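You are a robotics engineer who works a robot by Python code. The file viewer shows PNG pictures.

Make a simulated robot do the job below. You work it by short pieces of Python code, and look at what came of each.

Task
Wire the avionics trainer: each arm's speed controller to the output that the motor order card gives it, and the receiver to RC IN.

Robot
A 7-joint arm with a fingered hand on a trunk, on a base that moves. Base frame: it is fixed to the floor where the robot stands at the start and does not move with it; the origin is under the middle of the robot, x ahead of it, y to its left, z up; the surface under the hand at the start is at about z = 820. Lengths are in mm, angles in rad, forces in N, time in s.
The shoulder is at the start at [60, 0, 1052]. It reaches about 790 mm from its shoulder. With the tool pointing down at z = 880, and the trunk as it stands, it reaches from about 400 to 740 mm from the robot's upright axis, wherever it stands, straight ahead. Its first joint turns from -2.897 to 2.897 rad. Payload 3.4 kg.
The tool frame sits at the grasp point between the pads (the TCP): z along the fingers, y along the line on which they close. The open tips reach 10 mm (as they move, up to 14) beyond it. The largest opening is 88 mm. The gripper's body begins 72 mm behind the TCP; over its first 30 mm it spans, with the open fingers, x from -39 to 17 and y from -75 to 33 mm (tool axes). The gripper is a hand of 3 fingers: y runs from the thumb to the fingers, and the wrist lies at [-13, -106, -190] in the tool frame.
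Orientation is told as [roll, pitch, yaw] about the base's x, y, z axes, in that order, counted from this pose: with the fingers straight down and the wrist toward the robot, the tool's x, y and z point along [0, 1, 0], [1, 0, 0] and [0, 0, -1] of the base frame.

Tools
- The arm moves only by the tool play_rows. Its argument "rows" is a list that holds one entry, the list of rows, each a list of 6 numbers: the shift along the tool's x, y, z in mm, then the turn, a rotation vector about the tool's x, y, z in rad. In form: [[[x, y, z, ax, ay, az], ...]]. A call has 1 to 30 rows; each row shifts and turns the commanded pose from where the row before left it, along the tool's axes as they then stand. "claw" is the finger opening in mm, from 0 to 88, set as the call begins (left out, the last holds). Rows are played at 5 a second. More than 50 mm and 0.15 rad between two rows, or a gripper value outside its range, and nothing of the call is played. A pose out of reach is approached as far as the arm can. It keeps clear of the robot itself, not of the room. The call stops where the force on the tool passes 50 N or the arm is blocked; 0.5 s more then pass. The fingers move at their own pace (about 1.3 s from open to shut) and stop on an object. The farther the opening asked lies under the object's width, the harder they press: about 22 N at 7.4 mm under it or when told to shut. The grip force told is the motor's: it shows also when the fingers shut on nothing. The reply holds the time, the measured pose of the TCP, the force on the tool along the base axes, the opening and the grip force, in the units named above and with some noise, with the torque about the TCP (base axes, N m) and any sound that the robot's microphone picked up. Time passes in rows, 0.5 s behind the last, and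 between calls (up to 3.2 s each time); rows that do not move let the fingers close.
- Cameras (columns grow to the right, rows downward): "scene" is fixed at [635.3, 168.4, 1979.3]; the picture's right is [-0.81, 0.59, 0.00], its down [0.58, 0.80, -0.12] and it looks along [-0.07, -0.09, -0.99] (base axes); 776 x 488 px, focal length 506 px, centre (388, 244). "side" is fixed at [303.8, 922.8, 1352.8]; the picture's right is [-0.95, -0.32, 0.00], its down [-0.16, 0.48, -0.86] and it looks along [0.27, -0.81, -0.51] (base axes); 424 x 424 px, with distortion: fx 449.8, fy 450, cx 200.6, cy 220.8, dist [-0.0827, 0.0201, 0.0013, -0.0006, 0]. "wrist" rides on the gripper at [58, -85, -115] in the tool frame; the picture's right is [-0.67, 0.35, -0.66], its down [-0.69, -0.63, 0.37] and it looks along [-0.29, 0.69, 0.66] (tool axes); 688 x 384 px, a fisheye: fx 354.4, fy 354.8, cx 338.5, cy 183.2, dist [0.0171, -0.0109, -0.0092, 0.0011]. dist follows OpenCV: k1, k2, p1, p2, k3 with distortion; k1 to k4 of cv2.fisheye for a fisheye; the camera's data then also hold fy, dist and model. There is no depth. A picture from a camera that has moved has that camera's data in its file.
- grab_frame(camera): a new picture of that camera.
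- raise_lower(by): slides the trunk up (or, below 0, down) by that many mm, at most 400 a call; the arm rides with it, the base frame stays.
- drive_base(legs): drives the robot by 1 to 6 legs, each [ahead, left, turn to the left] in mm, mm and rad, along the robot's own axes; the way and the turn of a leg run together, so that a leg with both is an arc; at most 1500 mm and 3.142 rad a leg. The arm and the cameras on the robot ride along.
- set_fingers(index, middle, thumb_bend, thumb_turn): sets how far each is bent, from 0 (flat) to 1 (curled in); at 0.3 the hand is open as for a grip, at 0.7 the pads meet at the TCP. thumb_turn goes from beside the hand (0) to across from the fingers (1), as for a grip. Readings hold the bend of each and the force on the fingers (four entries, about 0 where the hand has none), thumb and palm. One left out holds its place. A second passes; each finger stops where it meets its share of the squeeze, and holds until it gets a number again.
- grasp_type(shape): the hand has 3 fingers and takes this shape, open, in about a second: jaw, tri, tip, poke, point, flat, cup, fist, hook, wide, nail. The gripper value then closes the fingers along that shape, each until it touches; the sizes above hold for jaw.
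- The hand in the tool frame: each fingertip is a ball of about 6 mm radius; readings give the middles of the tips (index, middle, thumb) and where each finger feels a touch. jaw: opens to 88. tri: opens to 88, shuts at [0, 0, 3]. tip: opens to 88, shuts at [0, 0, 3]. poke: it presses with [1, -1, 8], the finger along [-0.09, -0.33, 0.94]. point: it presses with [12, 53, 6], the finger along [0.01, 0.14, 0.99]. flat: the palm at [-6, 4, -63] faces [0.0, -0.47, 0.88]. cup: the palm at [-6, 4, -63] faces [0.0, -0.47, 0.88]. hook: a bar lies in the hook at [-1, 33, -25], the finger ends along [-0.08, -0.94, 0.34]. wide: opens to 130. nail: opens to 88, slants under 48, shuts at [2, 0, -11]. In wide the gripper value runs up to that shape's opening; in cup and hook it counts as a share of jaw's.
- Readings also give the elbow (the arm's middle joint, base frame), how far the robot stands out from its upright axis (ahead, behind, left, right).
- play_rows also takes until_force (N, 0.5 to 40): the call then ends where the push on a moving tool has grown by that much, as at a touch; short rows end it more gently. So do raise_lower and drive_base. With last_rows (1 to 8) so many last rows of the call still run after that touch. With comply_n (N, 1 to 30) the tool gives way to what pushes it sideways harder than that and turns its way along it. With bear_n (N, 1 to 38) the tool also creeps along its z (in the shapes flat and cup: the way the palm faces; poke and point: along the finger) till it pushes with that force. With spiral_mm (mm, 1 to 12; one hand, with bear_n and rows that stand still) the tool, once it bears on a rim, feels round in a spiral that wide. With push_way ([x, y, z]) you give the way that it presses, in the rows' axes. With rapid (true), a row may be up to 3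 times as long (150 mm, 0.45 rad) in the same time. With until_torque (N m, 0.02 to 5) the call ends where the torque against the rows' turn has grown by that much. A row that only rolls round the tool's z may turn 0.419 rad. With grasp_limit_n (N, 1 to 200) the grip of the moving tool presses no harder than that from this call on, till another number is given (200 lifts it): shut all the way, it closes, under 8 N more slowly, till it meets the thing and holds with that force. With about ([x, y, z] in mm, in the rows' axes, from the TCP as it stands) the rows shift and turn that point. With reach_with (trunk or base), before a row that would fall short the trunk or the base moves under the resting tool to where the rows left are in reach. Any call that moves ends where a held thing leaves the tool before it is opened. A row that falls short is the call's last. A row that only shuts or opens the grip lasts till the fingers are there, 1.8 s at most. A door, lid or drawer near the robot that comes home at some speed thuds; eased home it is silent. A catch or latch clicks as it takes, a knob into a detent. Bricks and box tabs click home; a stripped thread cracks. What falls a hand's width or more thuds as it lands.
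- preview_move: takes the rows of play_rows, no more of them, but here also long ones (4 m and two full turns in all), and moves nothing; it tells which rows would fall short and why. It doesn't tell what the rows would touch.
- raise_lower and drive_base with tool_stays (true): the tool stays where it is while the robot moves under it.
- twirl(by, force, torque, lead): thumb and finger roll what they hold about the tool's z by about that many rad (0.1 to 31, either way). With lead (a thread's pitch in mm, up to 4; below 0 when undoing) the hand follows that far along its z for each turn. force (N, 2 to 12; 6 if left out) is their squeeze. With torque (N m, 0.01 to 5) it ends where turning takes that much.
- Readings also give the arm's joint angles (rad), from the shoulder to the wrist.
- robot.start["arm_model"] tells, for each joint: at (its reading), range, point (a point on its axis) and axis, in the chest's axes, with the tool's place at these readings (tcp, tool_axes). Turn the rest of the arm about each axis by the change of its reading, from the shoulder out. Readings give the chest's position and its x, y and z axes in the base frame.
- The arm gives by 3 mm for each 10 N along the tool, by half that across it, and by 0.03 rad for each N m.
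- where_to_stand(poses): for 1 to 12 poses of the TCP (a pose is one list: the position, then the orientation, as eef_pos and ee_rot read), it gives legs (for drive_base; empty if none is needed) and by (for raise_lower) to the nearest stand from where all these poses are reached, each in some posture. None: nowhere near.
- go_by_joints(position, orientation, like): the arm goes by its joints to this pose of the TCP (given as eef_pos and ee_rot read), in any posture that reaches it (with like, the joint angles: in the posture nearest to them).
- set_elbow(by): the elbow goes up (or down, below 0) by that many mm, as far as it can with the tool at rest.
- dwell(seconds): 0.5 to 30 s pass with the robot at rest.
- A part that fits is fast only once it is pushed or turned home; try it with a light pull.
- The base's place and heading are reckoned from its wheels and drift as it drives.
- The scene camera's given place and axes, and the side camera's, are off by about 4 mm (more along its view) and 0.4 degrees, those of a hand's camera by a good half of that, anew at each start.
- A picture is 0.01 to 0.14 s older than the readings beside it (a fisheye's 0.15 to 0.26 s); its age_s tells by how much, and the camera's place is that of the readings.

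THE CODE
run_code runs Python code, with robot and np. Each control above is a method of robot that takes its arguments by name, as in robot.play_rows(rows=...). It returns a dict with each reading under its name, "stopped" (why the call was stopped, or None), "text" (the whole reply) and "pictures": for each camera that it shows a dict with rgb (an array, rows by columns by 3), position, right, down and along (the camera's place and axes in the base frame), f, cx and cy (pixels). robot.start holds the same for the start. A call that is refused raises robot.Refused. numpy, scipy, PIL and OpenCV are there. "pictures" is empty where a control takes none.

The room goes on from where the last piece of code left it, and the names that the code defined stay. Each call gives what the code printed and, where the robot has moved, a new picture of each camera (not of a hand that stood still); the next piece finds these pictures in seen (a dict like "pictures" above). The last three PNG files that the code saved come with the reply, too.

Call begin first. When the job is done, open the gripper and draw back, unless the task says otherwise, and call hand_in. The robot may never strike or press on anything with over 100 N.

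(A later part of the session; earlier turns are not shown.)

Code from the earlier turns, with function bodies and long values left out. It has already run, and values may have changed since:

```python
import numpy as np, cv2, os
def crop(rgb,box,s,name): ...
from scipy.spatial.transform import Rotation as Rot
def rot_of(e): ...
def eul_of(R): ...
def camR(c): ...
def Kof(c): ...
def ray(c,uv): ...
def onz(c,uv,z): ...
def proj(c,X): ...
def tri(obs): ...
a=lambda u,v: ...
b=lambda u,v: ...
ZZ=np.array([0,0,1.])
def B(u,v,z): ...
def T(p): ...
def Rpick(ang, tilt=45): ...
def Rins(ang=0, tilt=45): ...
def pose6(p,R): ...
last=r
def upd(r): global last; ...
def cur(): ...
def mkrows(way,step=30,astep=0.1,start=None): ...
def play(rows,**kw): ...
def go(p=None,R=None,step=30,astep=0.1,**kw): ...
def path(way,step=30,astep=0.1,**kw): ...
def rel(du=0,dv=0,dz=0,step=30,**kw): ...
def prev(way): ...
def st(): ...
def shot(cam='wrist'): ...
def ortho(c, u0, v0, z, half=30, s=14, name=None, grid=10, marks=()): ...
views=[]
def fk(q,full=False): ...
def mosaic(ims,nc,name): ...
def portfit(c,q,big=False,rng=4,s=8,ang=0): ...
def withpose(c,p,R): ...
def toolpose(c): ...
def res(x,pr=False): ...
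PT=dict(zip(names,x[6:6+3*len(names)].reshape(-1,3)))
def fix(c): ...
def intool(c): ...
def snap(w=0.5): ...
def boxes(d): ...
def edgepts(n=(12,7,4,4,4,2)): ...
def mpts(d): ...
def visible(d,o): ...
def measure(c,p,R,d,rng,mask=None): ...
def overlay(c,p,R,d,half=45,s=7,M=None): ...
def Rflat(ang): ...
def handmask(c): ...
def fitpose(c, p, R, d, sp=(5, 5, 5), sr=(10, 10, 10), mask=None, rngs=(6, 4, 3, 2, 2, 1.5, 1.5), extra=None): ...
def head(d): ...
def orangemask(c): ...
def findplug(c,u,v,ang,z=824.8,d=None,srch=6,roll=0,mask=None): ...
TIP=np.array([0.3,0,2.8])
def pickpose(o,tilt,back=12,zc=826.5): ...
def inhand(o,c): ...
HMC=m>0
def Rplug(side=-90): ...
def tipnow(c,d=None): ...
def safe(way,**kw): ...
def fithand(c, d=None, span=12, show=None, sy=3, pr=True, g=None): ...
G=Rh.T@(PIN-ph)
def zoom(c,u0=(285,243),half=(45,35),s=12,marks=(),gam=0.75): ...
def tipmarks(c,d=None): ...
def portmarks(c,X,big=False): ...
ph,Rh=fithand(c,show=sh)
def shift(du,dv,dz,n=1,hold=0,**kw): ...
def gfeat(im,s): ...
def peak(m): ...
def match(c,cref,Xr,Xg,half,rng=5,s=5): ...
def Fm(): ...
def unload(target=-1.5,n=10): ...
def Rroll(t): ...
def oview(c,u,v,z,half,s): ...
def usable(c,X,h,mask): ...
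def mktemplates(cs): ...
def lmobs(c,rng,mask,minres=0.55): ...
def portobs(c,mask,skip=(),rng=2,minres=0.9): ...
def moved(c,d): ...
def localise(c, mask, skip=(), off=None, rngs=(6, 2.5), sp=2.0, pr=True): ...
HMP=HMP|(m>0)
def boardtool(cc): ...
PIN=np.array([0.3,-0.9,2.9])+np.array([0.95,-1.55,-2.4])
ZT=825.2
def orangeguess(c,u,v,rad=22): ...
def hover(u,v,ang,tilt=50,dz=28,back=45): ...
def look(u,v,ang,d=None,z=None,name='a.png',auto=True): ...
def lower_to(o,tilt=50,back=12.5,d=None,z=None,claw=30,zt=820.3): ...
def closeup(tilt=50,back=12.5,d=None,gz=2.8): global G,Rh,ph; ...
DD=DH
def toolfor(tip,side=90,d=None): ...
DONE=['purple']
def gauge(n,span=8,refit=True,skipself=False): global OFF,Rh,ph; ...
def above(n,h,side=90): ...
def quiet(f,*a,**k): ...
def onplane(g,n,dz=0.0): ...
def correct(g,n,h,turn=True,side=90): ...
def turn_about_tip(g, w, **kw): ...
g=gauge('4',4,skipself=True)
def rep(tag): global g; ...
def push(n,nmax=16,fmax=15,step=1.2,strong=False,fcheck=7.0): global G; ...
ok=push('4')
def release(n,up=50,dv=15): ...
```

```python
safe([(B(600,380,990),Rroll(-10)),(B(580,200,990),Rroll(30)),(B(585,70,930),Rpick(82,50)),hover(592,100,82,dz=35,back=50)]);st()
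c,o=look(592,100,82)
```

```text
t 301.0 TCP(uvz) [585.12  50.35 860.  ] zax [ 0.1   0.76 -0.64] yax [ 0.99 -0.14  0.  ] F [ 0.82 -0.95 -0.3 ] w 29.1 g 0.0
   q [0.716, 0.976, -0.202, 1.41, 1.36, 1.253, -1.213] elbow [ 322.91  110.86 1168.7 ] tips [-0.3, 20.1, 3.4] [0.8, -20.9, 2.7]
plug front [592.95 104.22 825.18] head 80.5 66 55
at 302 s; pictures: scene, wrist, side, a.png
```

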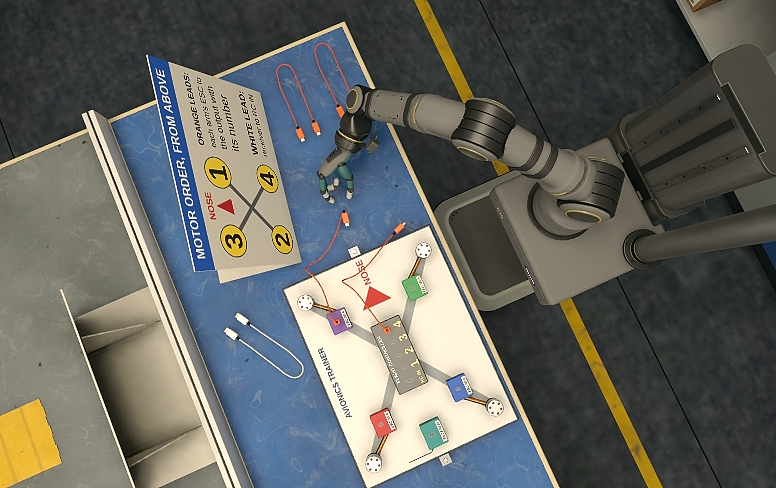

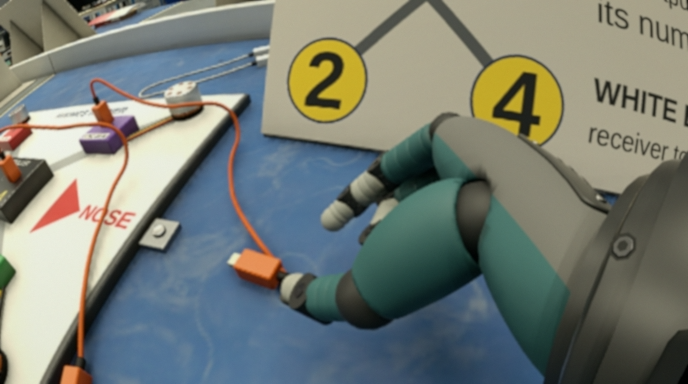

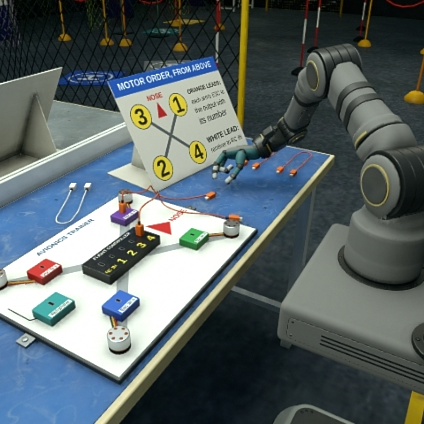

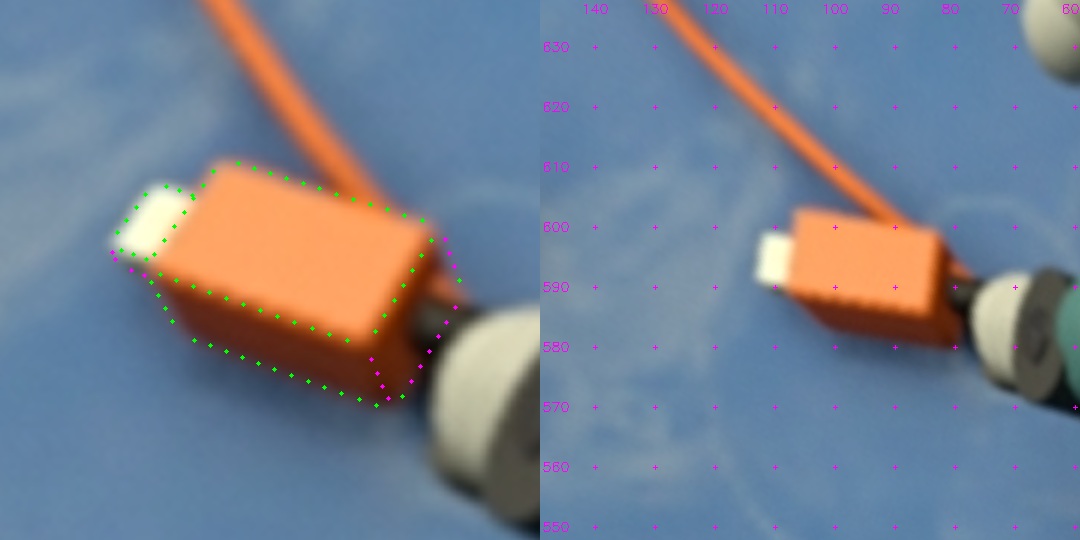

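```python
R=Rpick(80.5,50)
def idxat(u,v,z,R=R): return B(u,v,z)-R@np.array([0,20.5,3.0])
safe([(idxat(610,110,850),R),(idxat(610,110,834),R)],step=12)
r=shift(0,0,-10,n=10,until_force=2);shift(0,0,1.2);c=snap();z0=zoom(c,u0=(320,245),half=(60,50),s=5,gam=1);st()
shift(-14,1,0,n=7);shift(-10,-5,0,n=5);shift(-5,-5,0,n=3);c=snap();z1=zoom(c,u0=(320,245),half=(60,50),s=5,gam=1)
shift(3,3,0);shift(0,0,25,n=3);mosaic([z0,z1],2,'b.png')
safe([hover(578,100,115,dz=35,back=50)]);c,o=look(578,100,120)
```

```text
STOPPED: stopped in row 10: the force on the tool changed by as much as was asked; the commanded pose now lies on the row's line, as far along as the tool got
t 307.4 TCP(uvz) [587.49 107.49 830.1 ] zax [ 0.12  0.76 -0.64] yax [ 0.99 -0.16 -0.  ] F [-0.08 -0.05 -0.22] w 29.0 g 0.1
   q [0.632, 0.929, -0.166, 1.637, 1.491, 1.126, -1.363] elbow [ 330.81  130.43 1184.4 ] tips [-0.2, 19.7, 3.7] [-0.9, -20.3, 3.3]
Traceback (most recent call last):
  File "code49", line 8, in <module>
    safe([hover(578,100,115,dz=35,back=50)]);c,o=look(578,100,120)
    ~~~~^^^^^^^^^^^^^^^^^^^^^^^^^^^^^^^^^^^^
  File "code19", line 5, in safe
    raise RuntimeError(t)
RuntimeError: would fall short: row 1 (row 1: the arm is stretched; short by 3.0 mm and 0.035 rad; no clear posture reaches the last pose from here; it does with the base 100.0 mm ahead and 0.0 to the left; it does with the tool turned by [-0.157, -0.157, -0.14] rad about the base axes; with reach_with the robot looks for a place from which the rows are in reach)
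fingertips at the last pose, as now bent (base frame): [[617.0, -65.0, 861.0], [603.0, -107.0, 883.0], [578.0, -74.0, 861.0]]
at 314 s; pictures: scene, wrist, side, b.png
```

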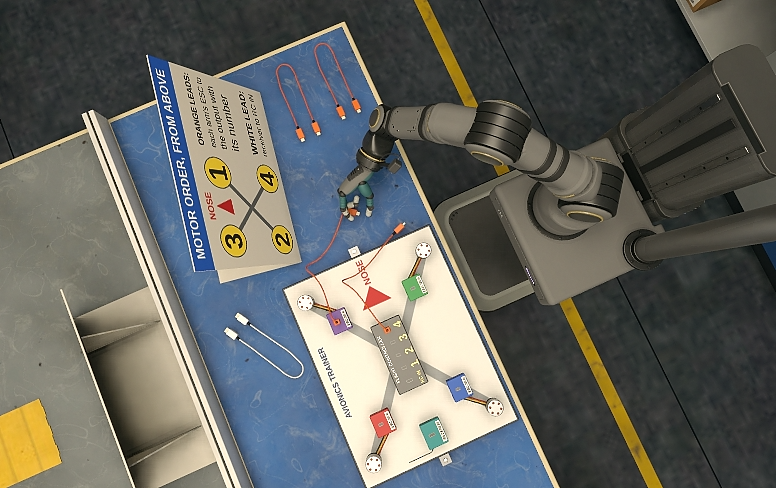

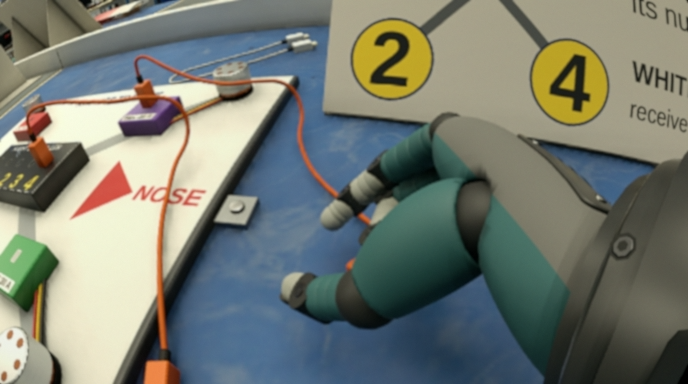

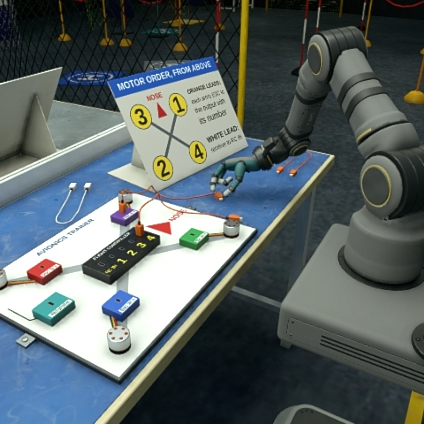

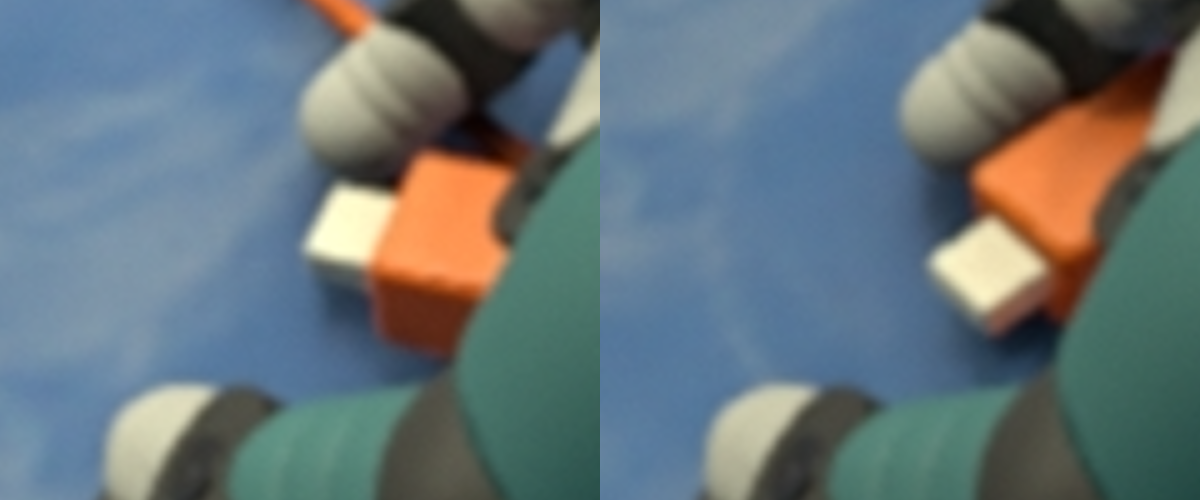

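```python
rel(dz=20)
r=upd(robot.drive_base(legs=[[0,-230,0]],tool_stays=True));st();print(r['robot x, y, heading'],T(r['chest position']))
safe([hover(572,92,130,dz=40,back=45)]);st();c,o=look(570,95,137)
```

```text
t 319.5 TCP(uvz) [561.64  97.81 874.5 ] zax [ 0.12  0.76 -0.64] yax [ 0.99 -0.16 -0.  ] F [ 0.02 -0.1  -1.  ] w 29.3 g 0.0
   q [0.335, 0.492, 0.084, 2.3, 2.028, 0.805, -1.686] elbow [ 296.93  -12.23 1269.3 ] tips [-0.2, 19.7, 3.7] [-0.9, -20.3, 3.3]
[98.8, 20.0, -0.209] [  89.94   34.76 1052.8 ]
t 321.8 TCP(uvz) [600.88  56.98 865.1 ] zax [-0.49  0.58 -0.64] yax [ 0.77  0.64 -0.  ] F [-1.22  0.46 -0.1 ] w 29.4 g 0.0
   q [0.323, 1.028, -0.023, 1.267, 1.019, 1.4, -1.213] elbow [ 376.34  -41.46 1157.5 ] tips [-0.2, 19.7, 3.7] [-0.9, -20.3, 3.3]
plug front [563.57  86.07 825.21] head 140.4 54 47
at 322 s; pictures: scene, wrist, side, a.png
```

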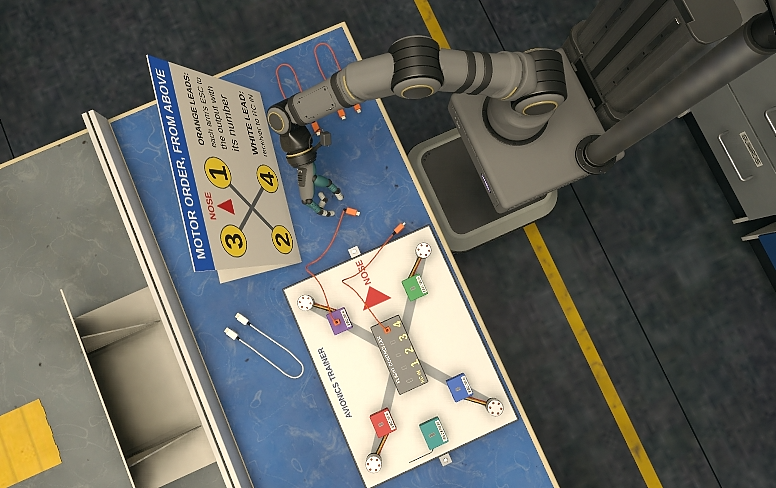

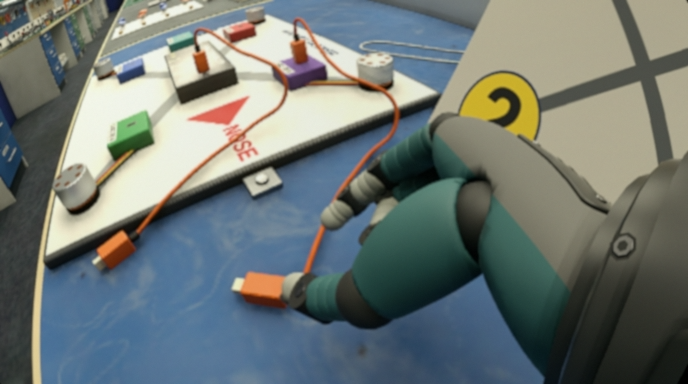

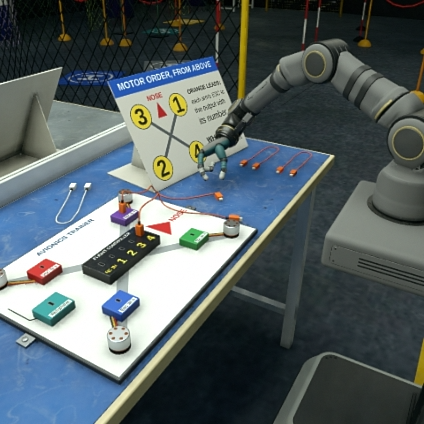

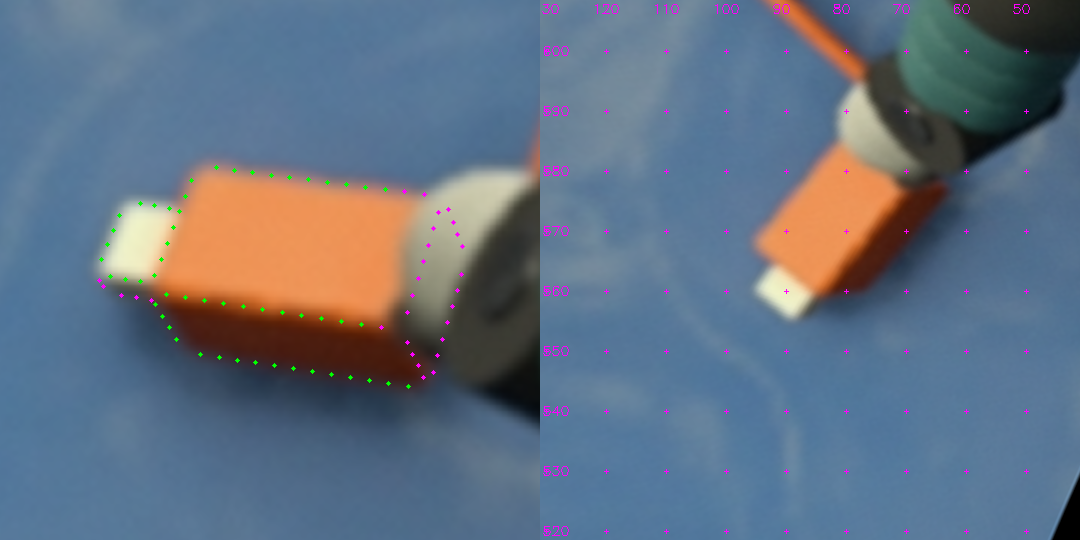

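```python
def lower_to(o,tilt=50,back=12.0,d=None,z=None,claw=29,zt=820.3,yo=0.3):
    z=ZT if z is None else z
    ang=head(o[1][:,0]);R=Rpick(ang,tilt)
    def goal(o):
        g=o[0]-back*o[1][:,0]+R[:,1]*yo;g[2]=zt+7.4;return g-R@TIP
    pg=goal(o)
    safe([(pg+ZZ*22,R),(pg+ZZ*7,R)],step=12,claw=claw);c=snap()
    t=T(o[0]);o=findplug(c,t[0],t[1],ang,z=z,d=d,srch=3);e=T(goal(o)-c['tool'][0]);print('residual',e)
    if np.hypot(e[0],e[1])>6: raise RuntimeError('plug not where expected')
    shift(e[0],e[1],0)
    r=shift(0,0,-13,n=13,until_force=2.5);c=snap();st();print('touch',last.get('touch'),last['finger forces'])
    return c,o
c,o=lower_to(o);z0=zoom(c,u0=(315,245),half=(40,40),s=7,gam=1)
c2,c3,sh=closeup();mosaic([z0]+sh,2,'a.png')
```

```text
plug front [563.96  87.28 825.16] head 140.4 57 41
residual [ 0.1  -0.08 -6.06]
STOPPED: stopped in row 10: the force on the tool changed by as much as was asked; the commanded pose now lies on the row's line, as far along as the tool got
t 327.7 TCP(uvz) [577.18  79.54 829.8 ] zax [-0.59  0.49 -0.64] yax [0.64 0.77 0.  ] F [-0.57  0.01  0.21] w 27.7 g 0.0
   q [0.283, 1.124, 0.002, 1.22, 0.934, 1.442, -1.306] elbow [ 389.58  -31.59 1132.6 ] tips [0.3, 21.4, 3.8] [-0.5, -22.6, 3.2]
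touch None [0.0, 0.0, 0.1, 0.0, 0.3, 0.0]
t 332.2 TCP(uvz) [577.6   78.51 840.8 ] zax [-0.59  0.49 -0.64] yax [0.64 0.77 0.  ] F [ 0.02  0.19 -0.15] w 5.6 g 9.5
   q [0.284, 1.093, 0.003, 1.237, 0.93, 1.449, -1.295] elbow [ 386.41  -33.49 1141.5 ] tips [4.0, 6.8, 4.6] [3.7, -13.4, 2.9]
touch [[3.2, 4.4, 3.4], None, [3.9, -9.7, 2.9]]
in hand [ 6.4  -3.64 11.71] pivot 51.1 axis y -0.002 width [-0.03 -1.    0.02] n 24 20 g [-11.96  -1.29   2.98]
at 332 s; pictures: scene, wrist, side, a.png
```

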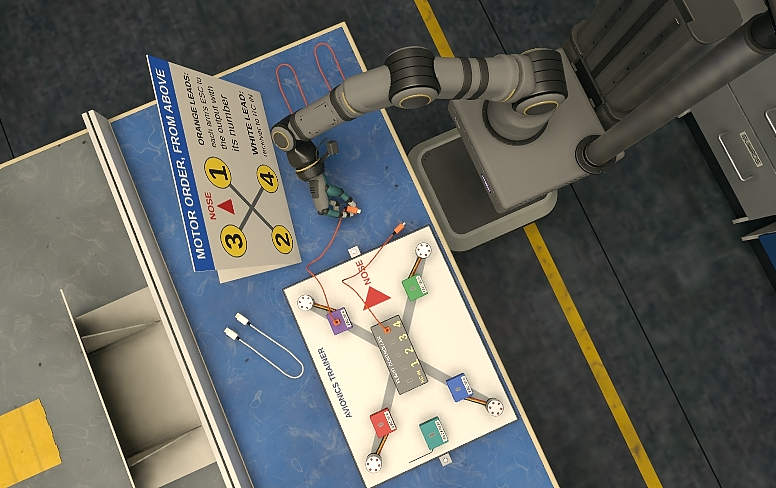

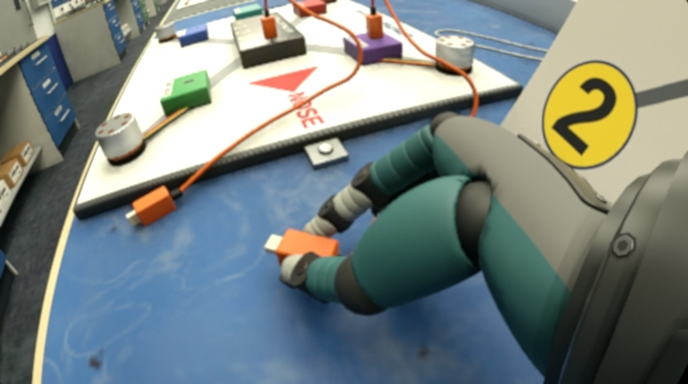

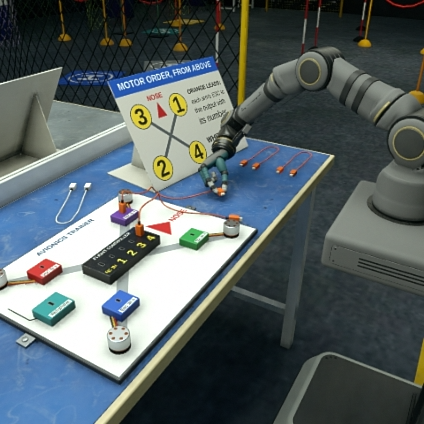

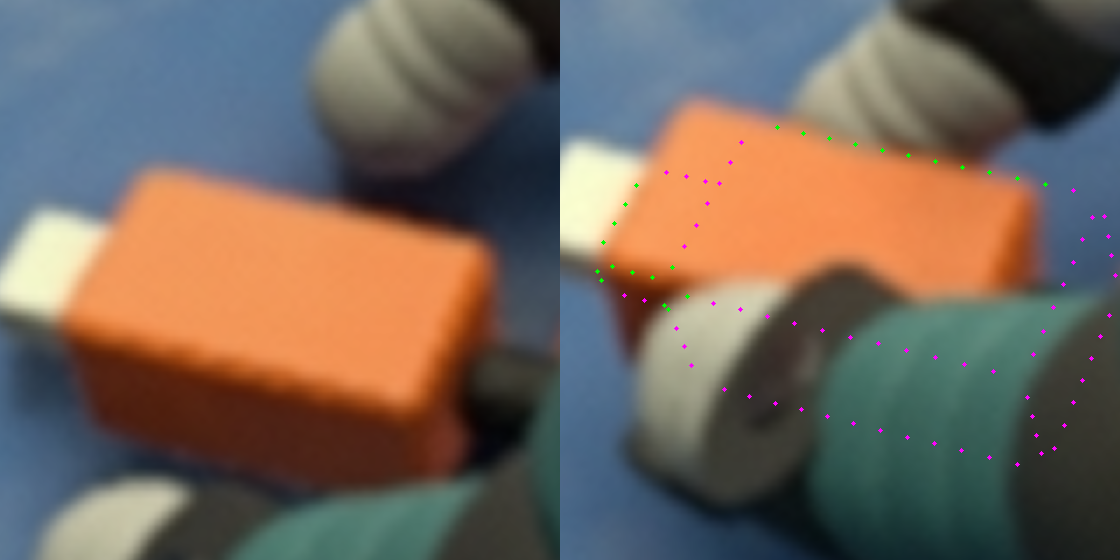

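```python
print(c2['rd']['fingertips'],c2['rd'].get('touch'))
zs=[zoom(k,u0=(305,247),half=(50,35),s=5,gam=1) for k in(c2,c3)]
for k in range(4):
    shift(0,0,4,hold=2);c=snap(0.5);r=last;print(r['grasp_force'],r['gripper_width'],r['bend'],r['fingertips'][0],r['fingertips'][2],r.get('touch'),r['finger forces']);zs.append(zoom(c,u0=(305,247),half=(50,35),s=5,gam=1))
mosaic(zs,3,'a.png')
```

```text
[[4.0, 6.8, 4.6], [-6.8, -1.8, -49.3], [1.0, -14.0, 2.6]] [[2.7, 3.4, 3.7], None, [1.0, -9.4, 3.5]]
9.9 5.6 [0.67, 1.0, 0.65, 0.99] [4.0, 6.8, 4.6] [3.7, -13.4, 2.9] [[3.7, 4.3, 4.0], None, [4.2, -9.6, 2.4]] [10.6, 0.0, 0.0, 0.0, 10.7, 0.1]
10.2 5.6 [0.67, 1.0, 0.65, 0.99] [4.0, 6.8, 4.6] [3.7, -13.4, 2.9] [[3.8, 4.4, 4.6], None, [4.5, -10.3, 3.4]] [10.6, 0.1, 0.0, 0.0, 10.6, 0.0]
9.9 5.6 [0.67, 1.0, 0.65, 0.99] [4.0, 6.8, 4.6] [3.7, -13.4, 2.9] [[4.7, 4.4, 4.2], None, [4.4, -10.2, 3.0]] [10.6, 0.0, 0.0, 0.1, 10.6, 0.0]
10.0 5.6 [0.67, 1.0, 0.65, 0.99] [4.0, 6.8, 4.6] [3.7, -13.4, 2.9] [[3.8, 3.7, 3.7], None, [4.1, -10.4, 3.8]] [10.5, 0.0, 0.0, 0.0, 10.7, 0.0]
at 337 s; pictures: scene, wrist, side, a.png
```

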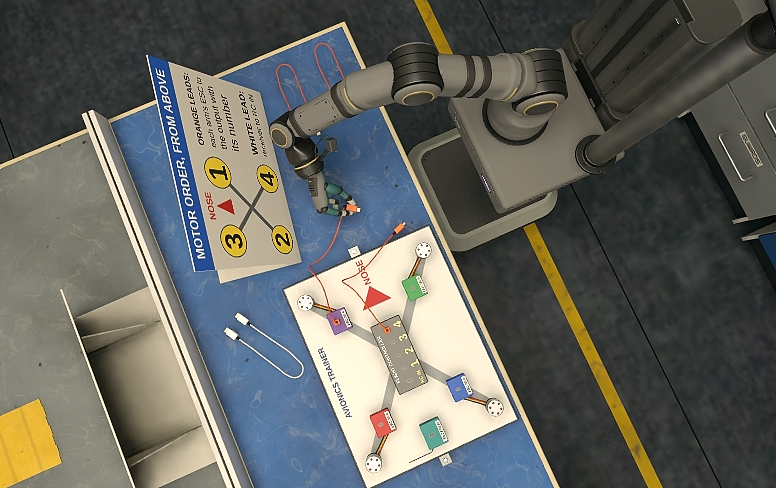

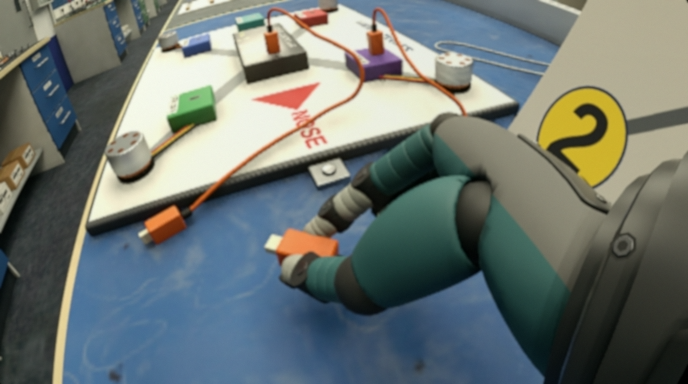

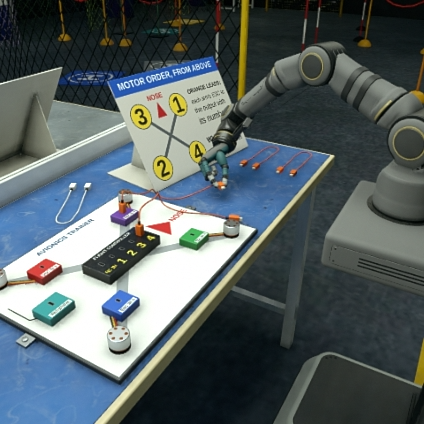

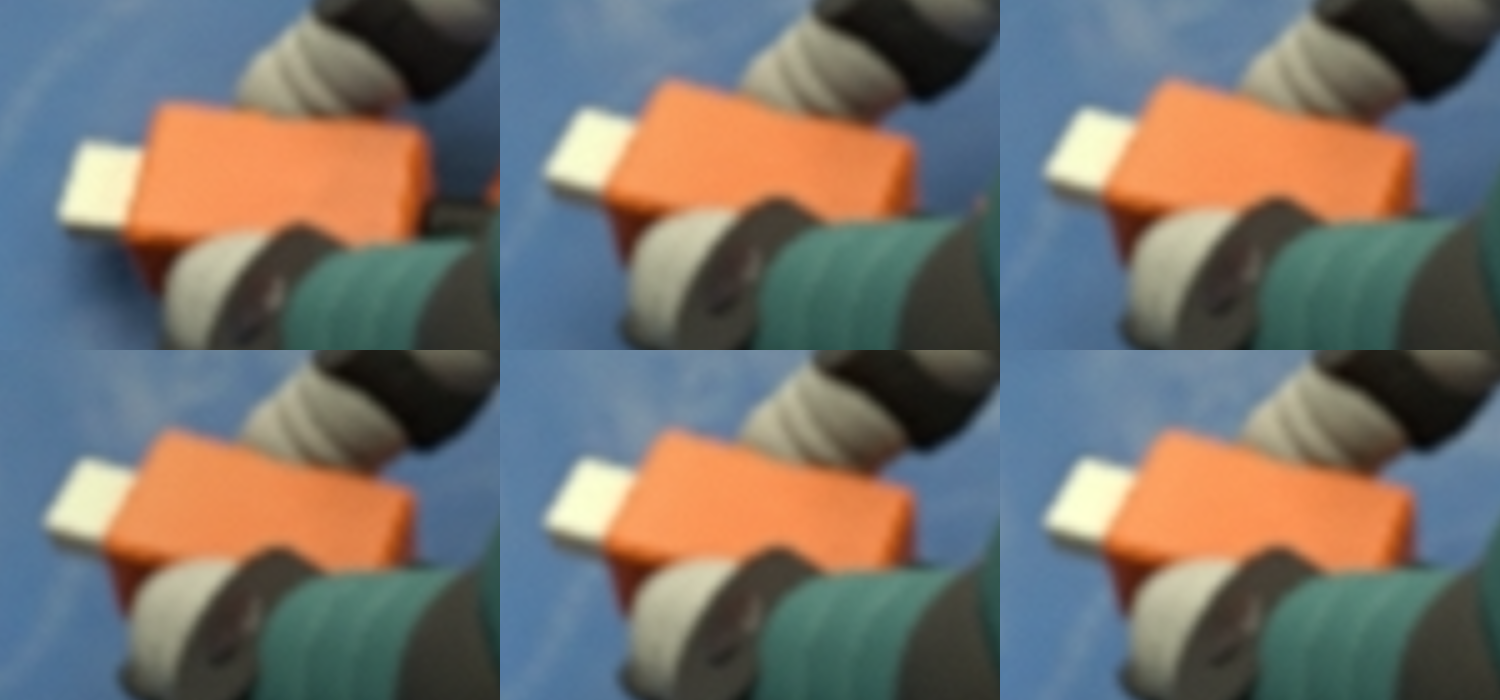

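```python
PCAL=np.array([0.95,-1.55,-2.4])*0.85;HMC0=HMC.copy();PINF=None
def setpin(rd):
    global PIN,PINF,HMC
    f=np.array(rd['fingertips'],float);m=(f[0]+f[2])/2;t=rd.get('touch')
    if t and t[0] and t[2]: m=0.35*m+0.65*(np.array(t[0])+np.array(t[2]))/2
    PINF=m if PINF is None or np.linalg.norm(m-PINF)>1.5 else 0.7*PINF+0.3*m
    PIN=PINF+PCAL;ci=intool(views[-1]);s=proj(ci,f[2])-proj(ci,np.array([0.3,-11.3,2.8]))
    HMC=cv2.warpAffine(HMC0.astype(np.uint8),np.array([[1,0,s[0]],[0,1,s[1]]]),(688,384))>0
_measure=measure;TIPCUT=99
def measure(c,p,R,d,rng,mask=None):
    uv,n,ok=_measure(c,p,R,d,rng,mask);return uv,n,ok&(mpts(d)[:,0]<TIPCUT)
def fithand(c,d=None,span=12,show=None,pr=True,gx=0.8):
    d=DD if d is None else d;ci=intool(c);best=None;g=G;setpin(c['rd'])
    for a in np.arange(-span,span+.1,4):
        Ra=Rot.from_euler('y',a,degrees=True).as_matrix()@Rh
        def ex(pp,RR): return np.r_[(RR.T@(PIN-pp)-g)/[gx,.4,.3],RR[0,1]/np.radians(1.2),RR[2,1]/np.radians(1.2)]
        o=fitpose(ci,PIN-Ra@g,Ra,d,(5,5,5),(5,8,5),HMC,(5,4,3,2,1.5,1.5),ex)
        sc=o[3]['inl']-0.2*np.sum(ex(o[0],o[1])**2)
        if best is None or sc>best[0]: best=(sc,o)
    o=best[1];ax=o[1][:,0]
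    if pr: print('in hand',o[0],'pivot %.1f'%np.degrees(np.arctan2(ax[2],ax[0])),'width',o[1][:,1],'n',o[3]['n'],o[3]['inl'],'g',o[1].T@(PIN-o[0]),'pin',PINF)
    if show is not None: show.append(overlay(ci,o[0],o[1],d,40,7,o[2]))
    return o[0],o[1]
def firstfit(c,tilt=50,back=13,gz=2.8):
    global ph,Rh,G,PINF
    t=np.radians(tilt);Rh=np.array([[np.cos(t),0,np.sin(t)],[0,-1,0],[np.sin(t),0,-np.cos(t)]]).T;G=np.array([-back,-0.5,gz]);PINF=None;sh=[]
    for k in range(2):
        p1,R1=fithand(c,span=4,pr=False,gx=3);G[0]=(R1.T@(PIN-p1))[0]
    ph,Rh=fithand(c,span=4,show=sh);return sh
sh=firstfit(c)
safe([(cur()[0]+ZZ*40,None),(B(620,170,940),Rpick(110,35)),(B(640,230,960),Rroll(15))],step=15,astep=0.08);st()
r=upd(robot.drive_base(legs=[[0,230,0]],tool_stays=True));st();c=snap();ph,Rh=fithand(c,show=sh);mosaic(sh,2,'a.png')
```

```text
in hand [11.13 -5.24 13.  ] pivot 47.6 width [-0.01 -1.   -0.01] n 41 34 g [-12.66  -0.41   2.89] pin [ 3.92 -3.33  3.75]
t 341.2 TCP(uvz) [641.54 231.24 958.9 ] zax [-0.    0.26 -0.96] yax [ 1.  0. -0.] F [-0.27 -0.67 -0.7 ] w 5.7 g 9.8
   q [-0.679, 0.417, -0.417, 1.763, 0.49, 0.332, 0.031] elbow [ 264.9   108.65 1281.4 ] tips [1.0, 8.1, 3.5] [1.6, -12.6, 2.4]
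t 346.1 TCP(uvz) [641.73 233.73 959.2 ] zax [-0.    0.26 -0.97] yax [1.   0.01 0.  ] F [-0.03  0.61 -0.5 ] w 5.3 g 10.0
   q [0.044, 0.363, -0.239, 1.813, 0.927, 0.557, -0.86] elbow [ 274.04  253.21 1285.8 ] tips [0.7, 7.9, 3.7] [1.1, -12.9, 2.0]
in hand [ 7.45 -4.61 13.33] pivot 50.4 width [-0.01 -1.   -0.03] n 36 28 g [-13.08  -0.93   3.07] pin [ 0.67 -1.98  3.37]
at 347 s; pictures: scene, wrist, side, a.png
```

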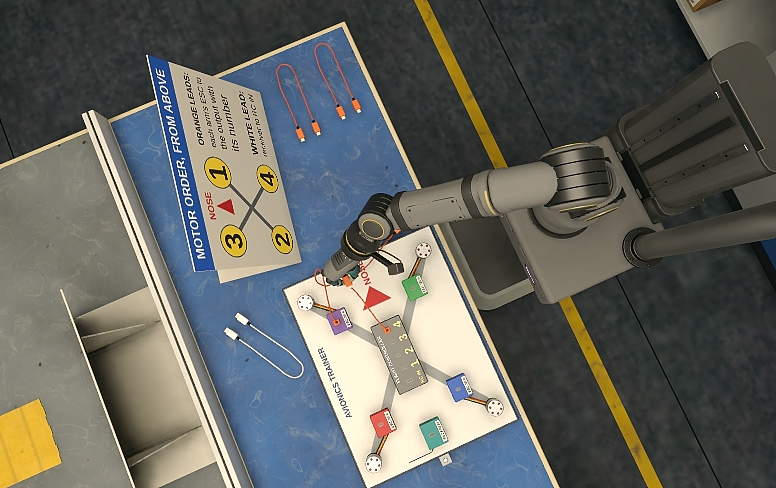

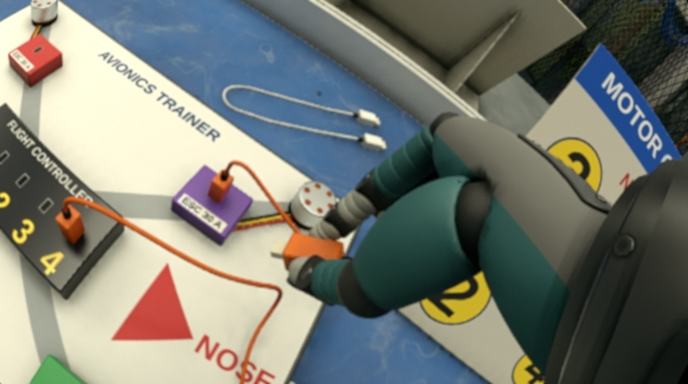

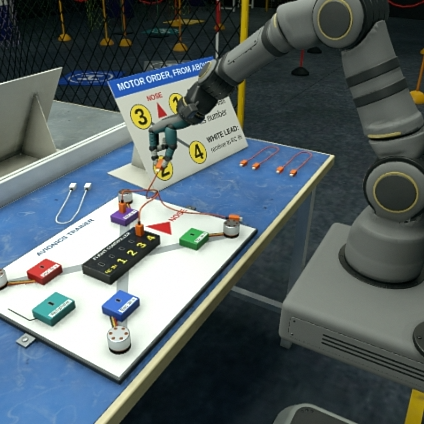

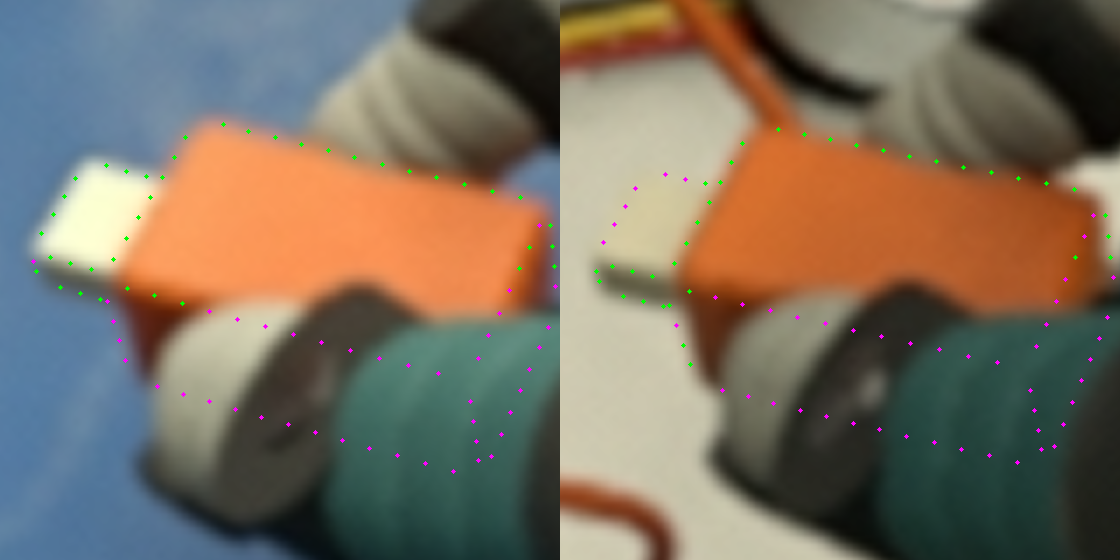

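```python
BIAS=np.array([0.,0,0]);OFF=np.array([0,0,0.])
def toolfor(tip,side=90,d=None):
    d=DD if d is None else d
    a=Rh[:,0]*[1,0.5,1];a=a/np.linalg.norm(a);w=np.array([0,-1.,0])*0.5+0.5*Rh[:,1];w-=a*(a@w);w/=np.linalg.norm(w)
    R=Rplug(side)@np.array([a,w,np.cross(a,w)]);return np.array(tip)-R@(ph+d[3]*Rh[:,0]),R
def gauge(n,span=8,refit=True,skipself=False,rngs=(6,2.5)):
    global ph,Rh,OFF
    c=snap();cc,d_=localise(c,HMP,DONE+([n] if skipself else []),off=OFF,rngs=rngs,sp=2.0 if len(rngs)==2 else 8);p,R=boardtool(cc);k=0.5 if len(rngs)==2 else 1;OFF=(1-k)*OFF+k*d_[:3]*[1,1,0]
    sh=[]
    if refit: ph,Rh=fithand(c,d=DD,span=span,show=sh)
    tip=p+R@(ph+DD[3]*Rh[:,0]);e=T(tip)-PT[n];ax=T(R@Rh[:,0]);wd=T(R@Rh[:,1])
    print('tip-port',e,'axis',ax,'width',wd,'F',Fm())
    im=zoom(cc,u0=(295,243),half=(50,35),s=8,marks=tipmarks(cc,DD)+portmarks(cc,PT[n],n in('RC','rx')))
    return dict(c=cc,p=p,R=R,e=e,ax=ax,im=np.hstack([im]+sh) if sh else im)
safe([(B(640,340,975),Rroll(-10)),(B(620,410,960),Rroll(-35)),above('3',50)],step=15,astep=0.08);st()
g=gauge('3',rngs=(12,5,2.5))
safe([above('3',12)],step=10);g=gauge('3');ims=[g['im']]
correct(g,'3',4);g=gauge('3',4);ims.append(g['im']);mosaic(ims,1,'a.png')
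```

```text
t 350.6 TCP(uvz) [611.22 396.03 926.2 ] zax [ 0.01 -0.64 -0.77] yax [1.   0.01 0.01] F [ 0.27  0.67 -0.2 ] w 5.1 g 10.2
   q [-1.354, 0.857, -1.021, 1.716, -0.312, 0.635, 0.634] elbow [ 219.46  463.35 1211.  ] tips [0.7, 7.9, 3.7] [0.9, -12.7, 2.5]
loc n 17 med px 0.25 max 0.8 d [-0.08 -1.76  0.55 -0.17  1.09 -3.01] sd [0.1  0.13 0.17]
in hand [ 8.11 -5.52 12.69] pivot 45.6 width [-0.03 -1.   -0.03] n 38 23 g [-12.89  -1.51   3.2 ] pin [ 0.64 -2.09  3.34]
tip-port [ 0.38  1.21 50.47] axis [-0.03  0.08 -1.  ] width [-1.   -0.01  0.03] F [ 0.31  0.35 -0.15]
loc n 12 med px 0.44 max 0.6 d [ 0.42 -0.68  0.17 -0.31 -1.62 -4.18] sd [0.16 0.11 0.17]
in hand [ 7.73 -5.13 13.68] pivot 49.7 width [-0.   -1.   -0.02] n 41 25 g [-13.46  -1.41   3.21] pin [ 0.66 -2.18  3.41]
tip-port [-0.64 -3.26 13.02] axis [ 0.01 -0.07 -1.  ] width [-1.    0.   -0.01] F [0.39 0.14 0.06]
loc n 10 med px 0.42 max 0.6 d [ 0.44 -1.44  0.42 -1.02 -0.84 -1.58] sd [0.16 0.12 0.17]
in hand [ 7.36 -5.03 13.8 ] pivot 51.4 width [ 0.01 -1.   -0.01] n 40 26 g [-13.46  -1.51   3.31] pin [ 0.73 -2.18  3.27]
tip-port [-1.07  0.04  4.02] axis [ 0.01 -0.03 -1.  ] width [-1.    0.01 -0.01] F [ 0.26 -0.21  0.32]
at 355 s; pictures: scene, wrist, side, a.png
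```

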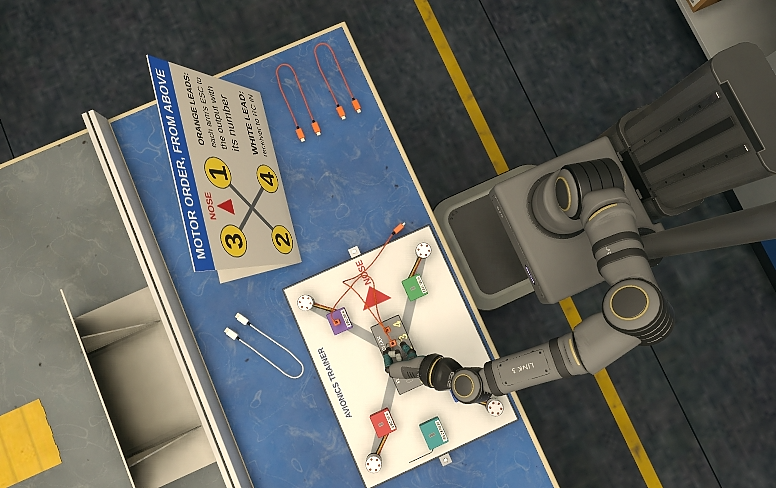

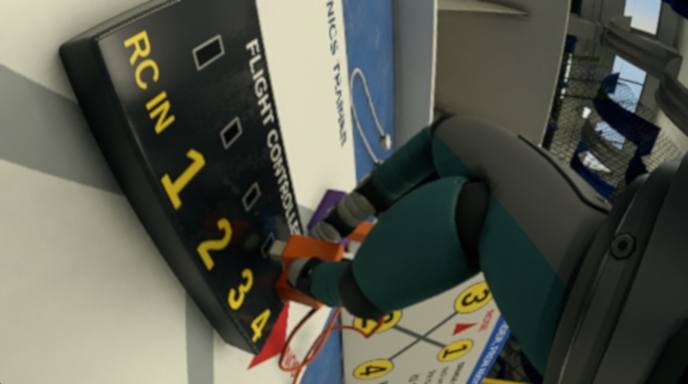

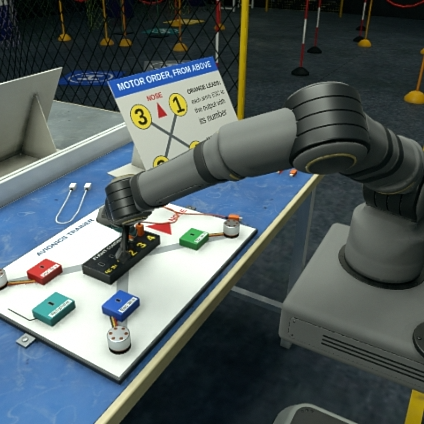

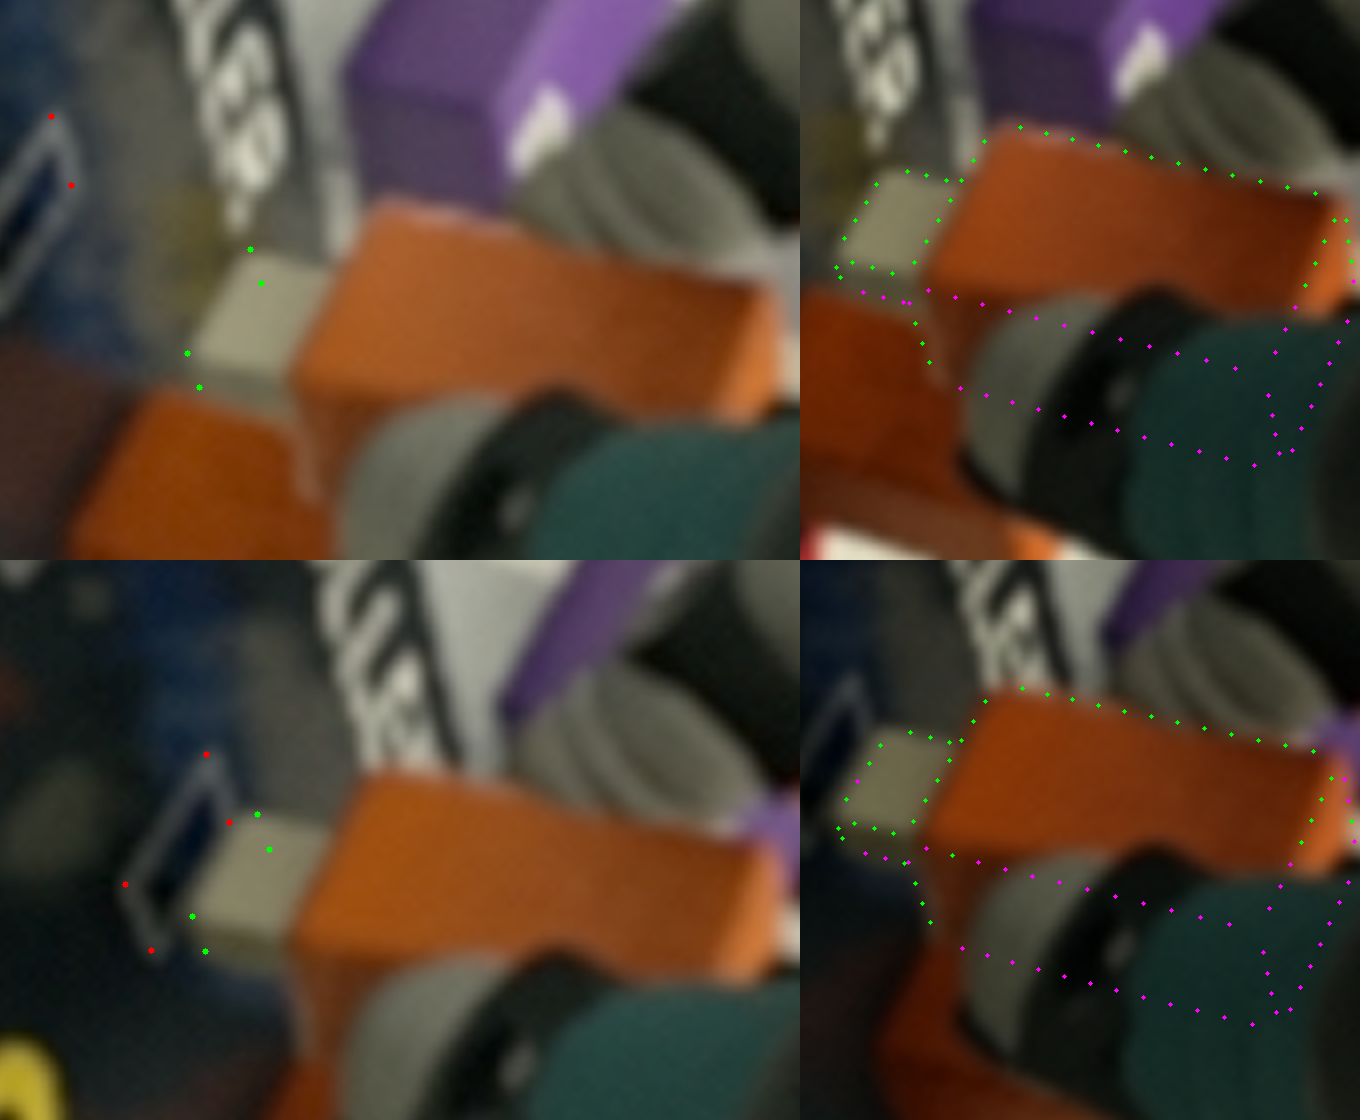

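```python
def land(n,g,tol=0.45):
    for k in range(3):
        e=g['e']-BIAS
        if np.hypot(*e[:2])<tol and e[2]<3.2: break
        shift(-e[0],-e[1],-(e[2]-2.5) if e[2]>2.5 else 0,hold=1);g=gauge(n,4)
    im=g['im'];r=quiet(shift,0,0,-8,n=16,until_force=2.5);g=gauge(n,8,skipself=True);mosaic([im,g['im']],1,'a.png');print('on plane',onplane(g,n),'pinch',T(g['p']+g['R']@PIN)-PT[n]);return g
g=land('3',g)
```

```text
loc n 10 med px 0.37 max 0.6 d [ 0.09 -0.88 -0.41 -0.66 -0.58 -2.34] sd [0.15 0.12 0.17]
in hand [ 7.78 -5.56 13.02] pivot 48.5 width [-0.01 -1.   -0.04] n 42 32 g [-12.96  -1.58   3.1 ] pin [ 0.72 -2.19  3.36]
tip-port [-0.26  1.44  2.94] axis [-0.02  0.02 -1.  ] width [-1.    0.02  0.02] F [ 0.18  0.39 -0.23]
loc n 10 med px 0.46 max 0.7 d [ 0.41 -1.1  -0.99 -0.42 -0.56 -2.52] sd [0.16 0.12 0.17]
in hand [ 7.14 -4.65 13.62] pivot 53.4 width [-0.01 -1.   -0.03] n 34 26 g [-13.31  -0.6    2.85] pin [ 0.7  -2.27  3.29]
tip-port [ 1.85 -0.74  2.52] axis [-0.02 -0.07 -1.  ] width [-1.    0.01  0.02] F [ 0.19 -0.09  0.33]
loc n 10 med px 0.42 max 0.6 d [-0.27 -1.28 -0.13 -0.98 -0.61 -2.27] sd [0.16 0.12 0.17]
in hand [ 7.25 -5.04 13.56] pivot 51.6 width [ 0.02 -1.   -0.01] n 38 28 g [-13.19  -1.33   3.22] pin [ 0.76 -2.32  3.27]
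tip-port [-0.46  0.16  2.6 ] axis [ 0.01 -0.03 -1.  ] width [-1.    0.02 -0.01] F [-0.07 -0.06 -0.21]
loc n 10 med px 0.45 max 0.6 d [ 0.78 -2.59  0.27 -0.95 -0.85 -2.79] sd [0.16 0.12 0.16]
in hand [ 6.88 -6.07 13.52] pivot 53.8 width [-0.03 -1.   -0.03] n 40 25 g [-13.17  -1.61   3.08] pin [ 0.82 -2.6   3.17]
tip-port [-2.21 -0.08  0.1 ] axis [-0.03 -0.07 -1.  ] width [-1.   -0.    0.03] F [ 0.2  -0.12  0.65]
on plane [-2.1  -0.24  0.  ] pinch [ 0.04  4.46 20.13]
at 361 s; pictures: scene, wrist, side, a.png
```

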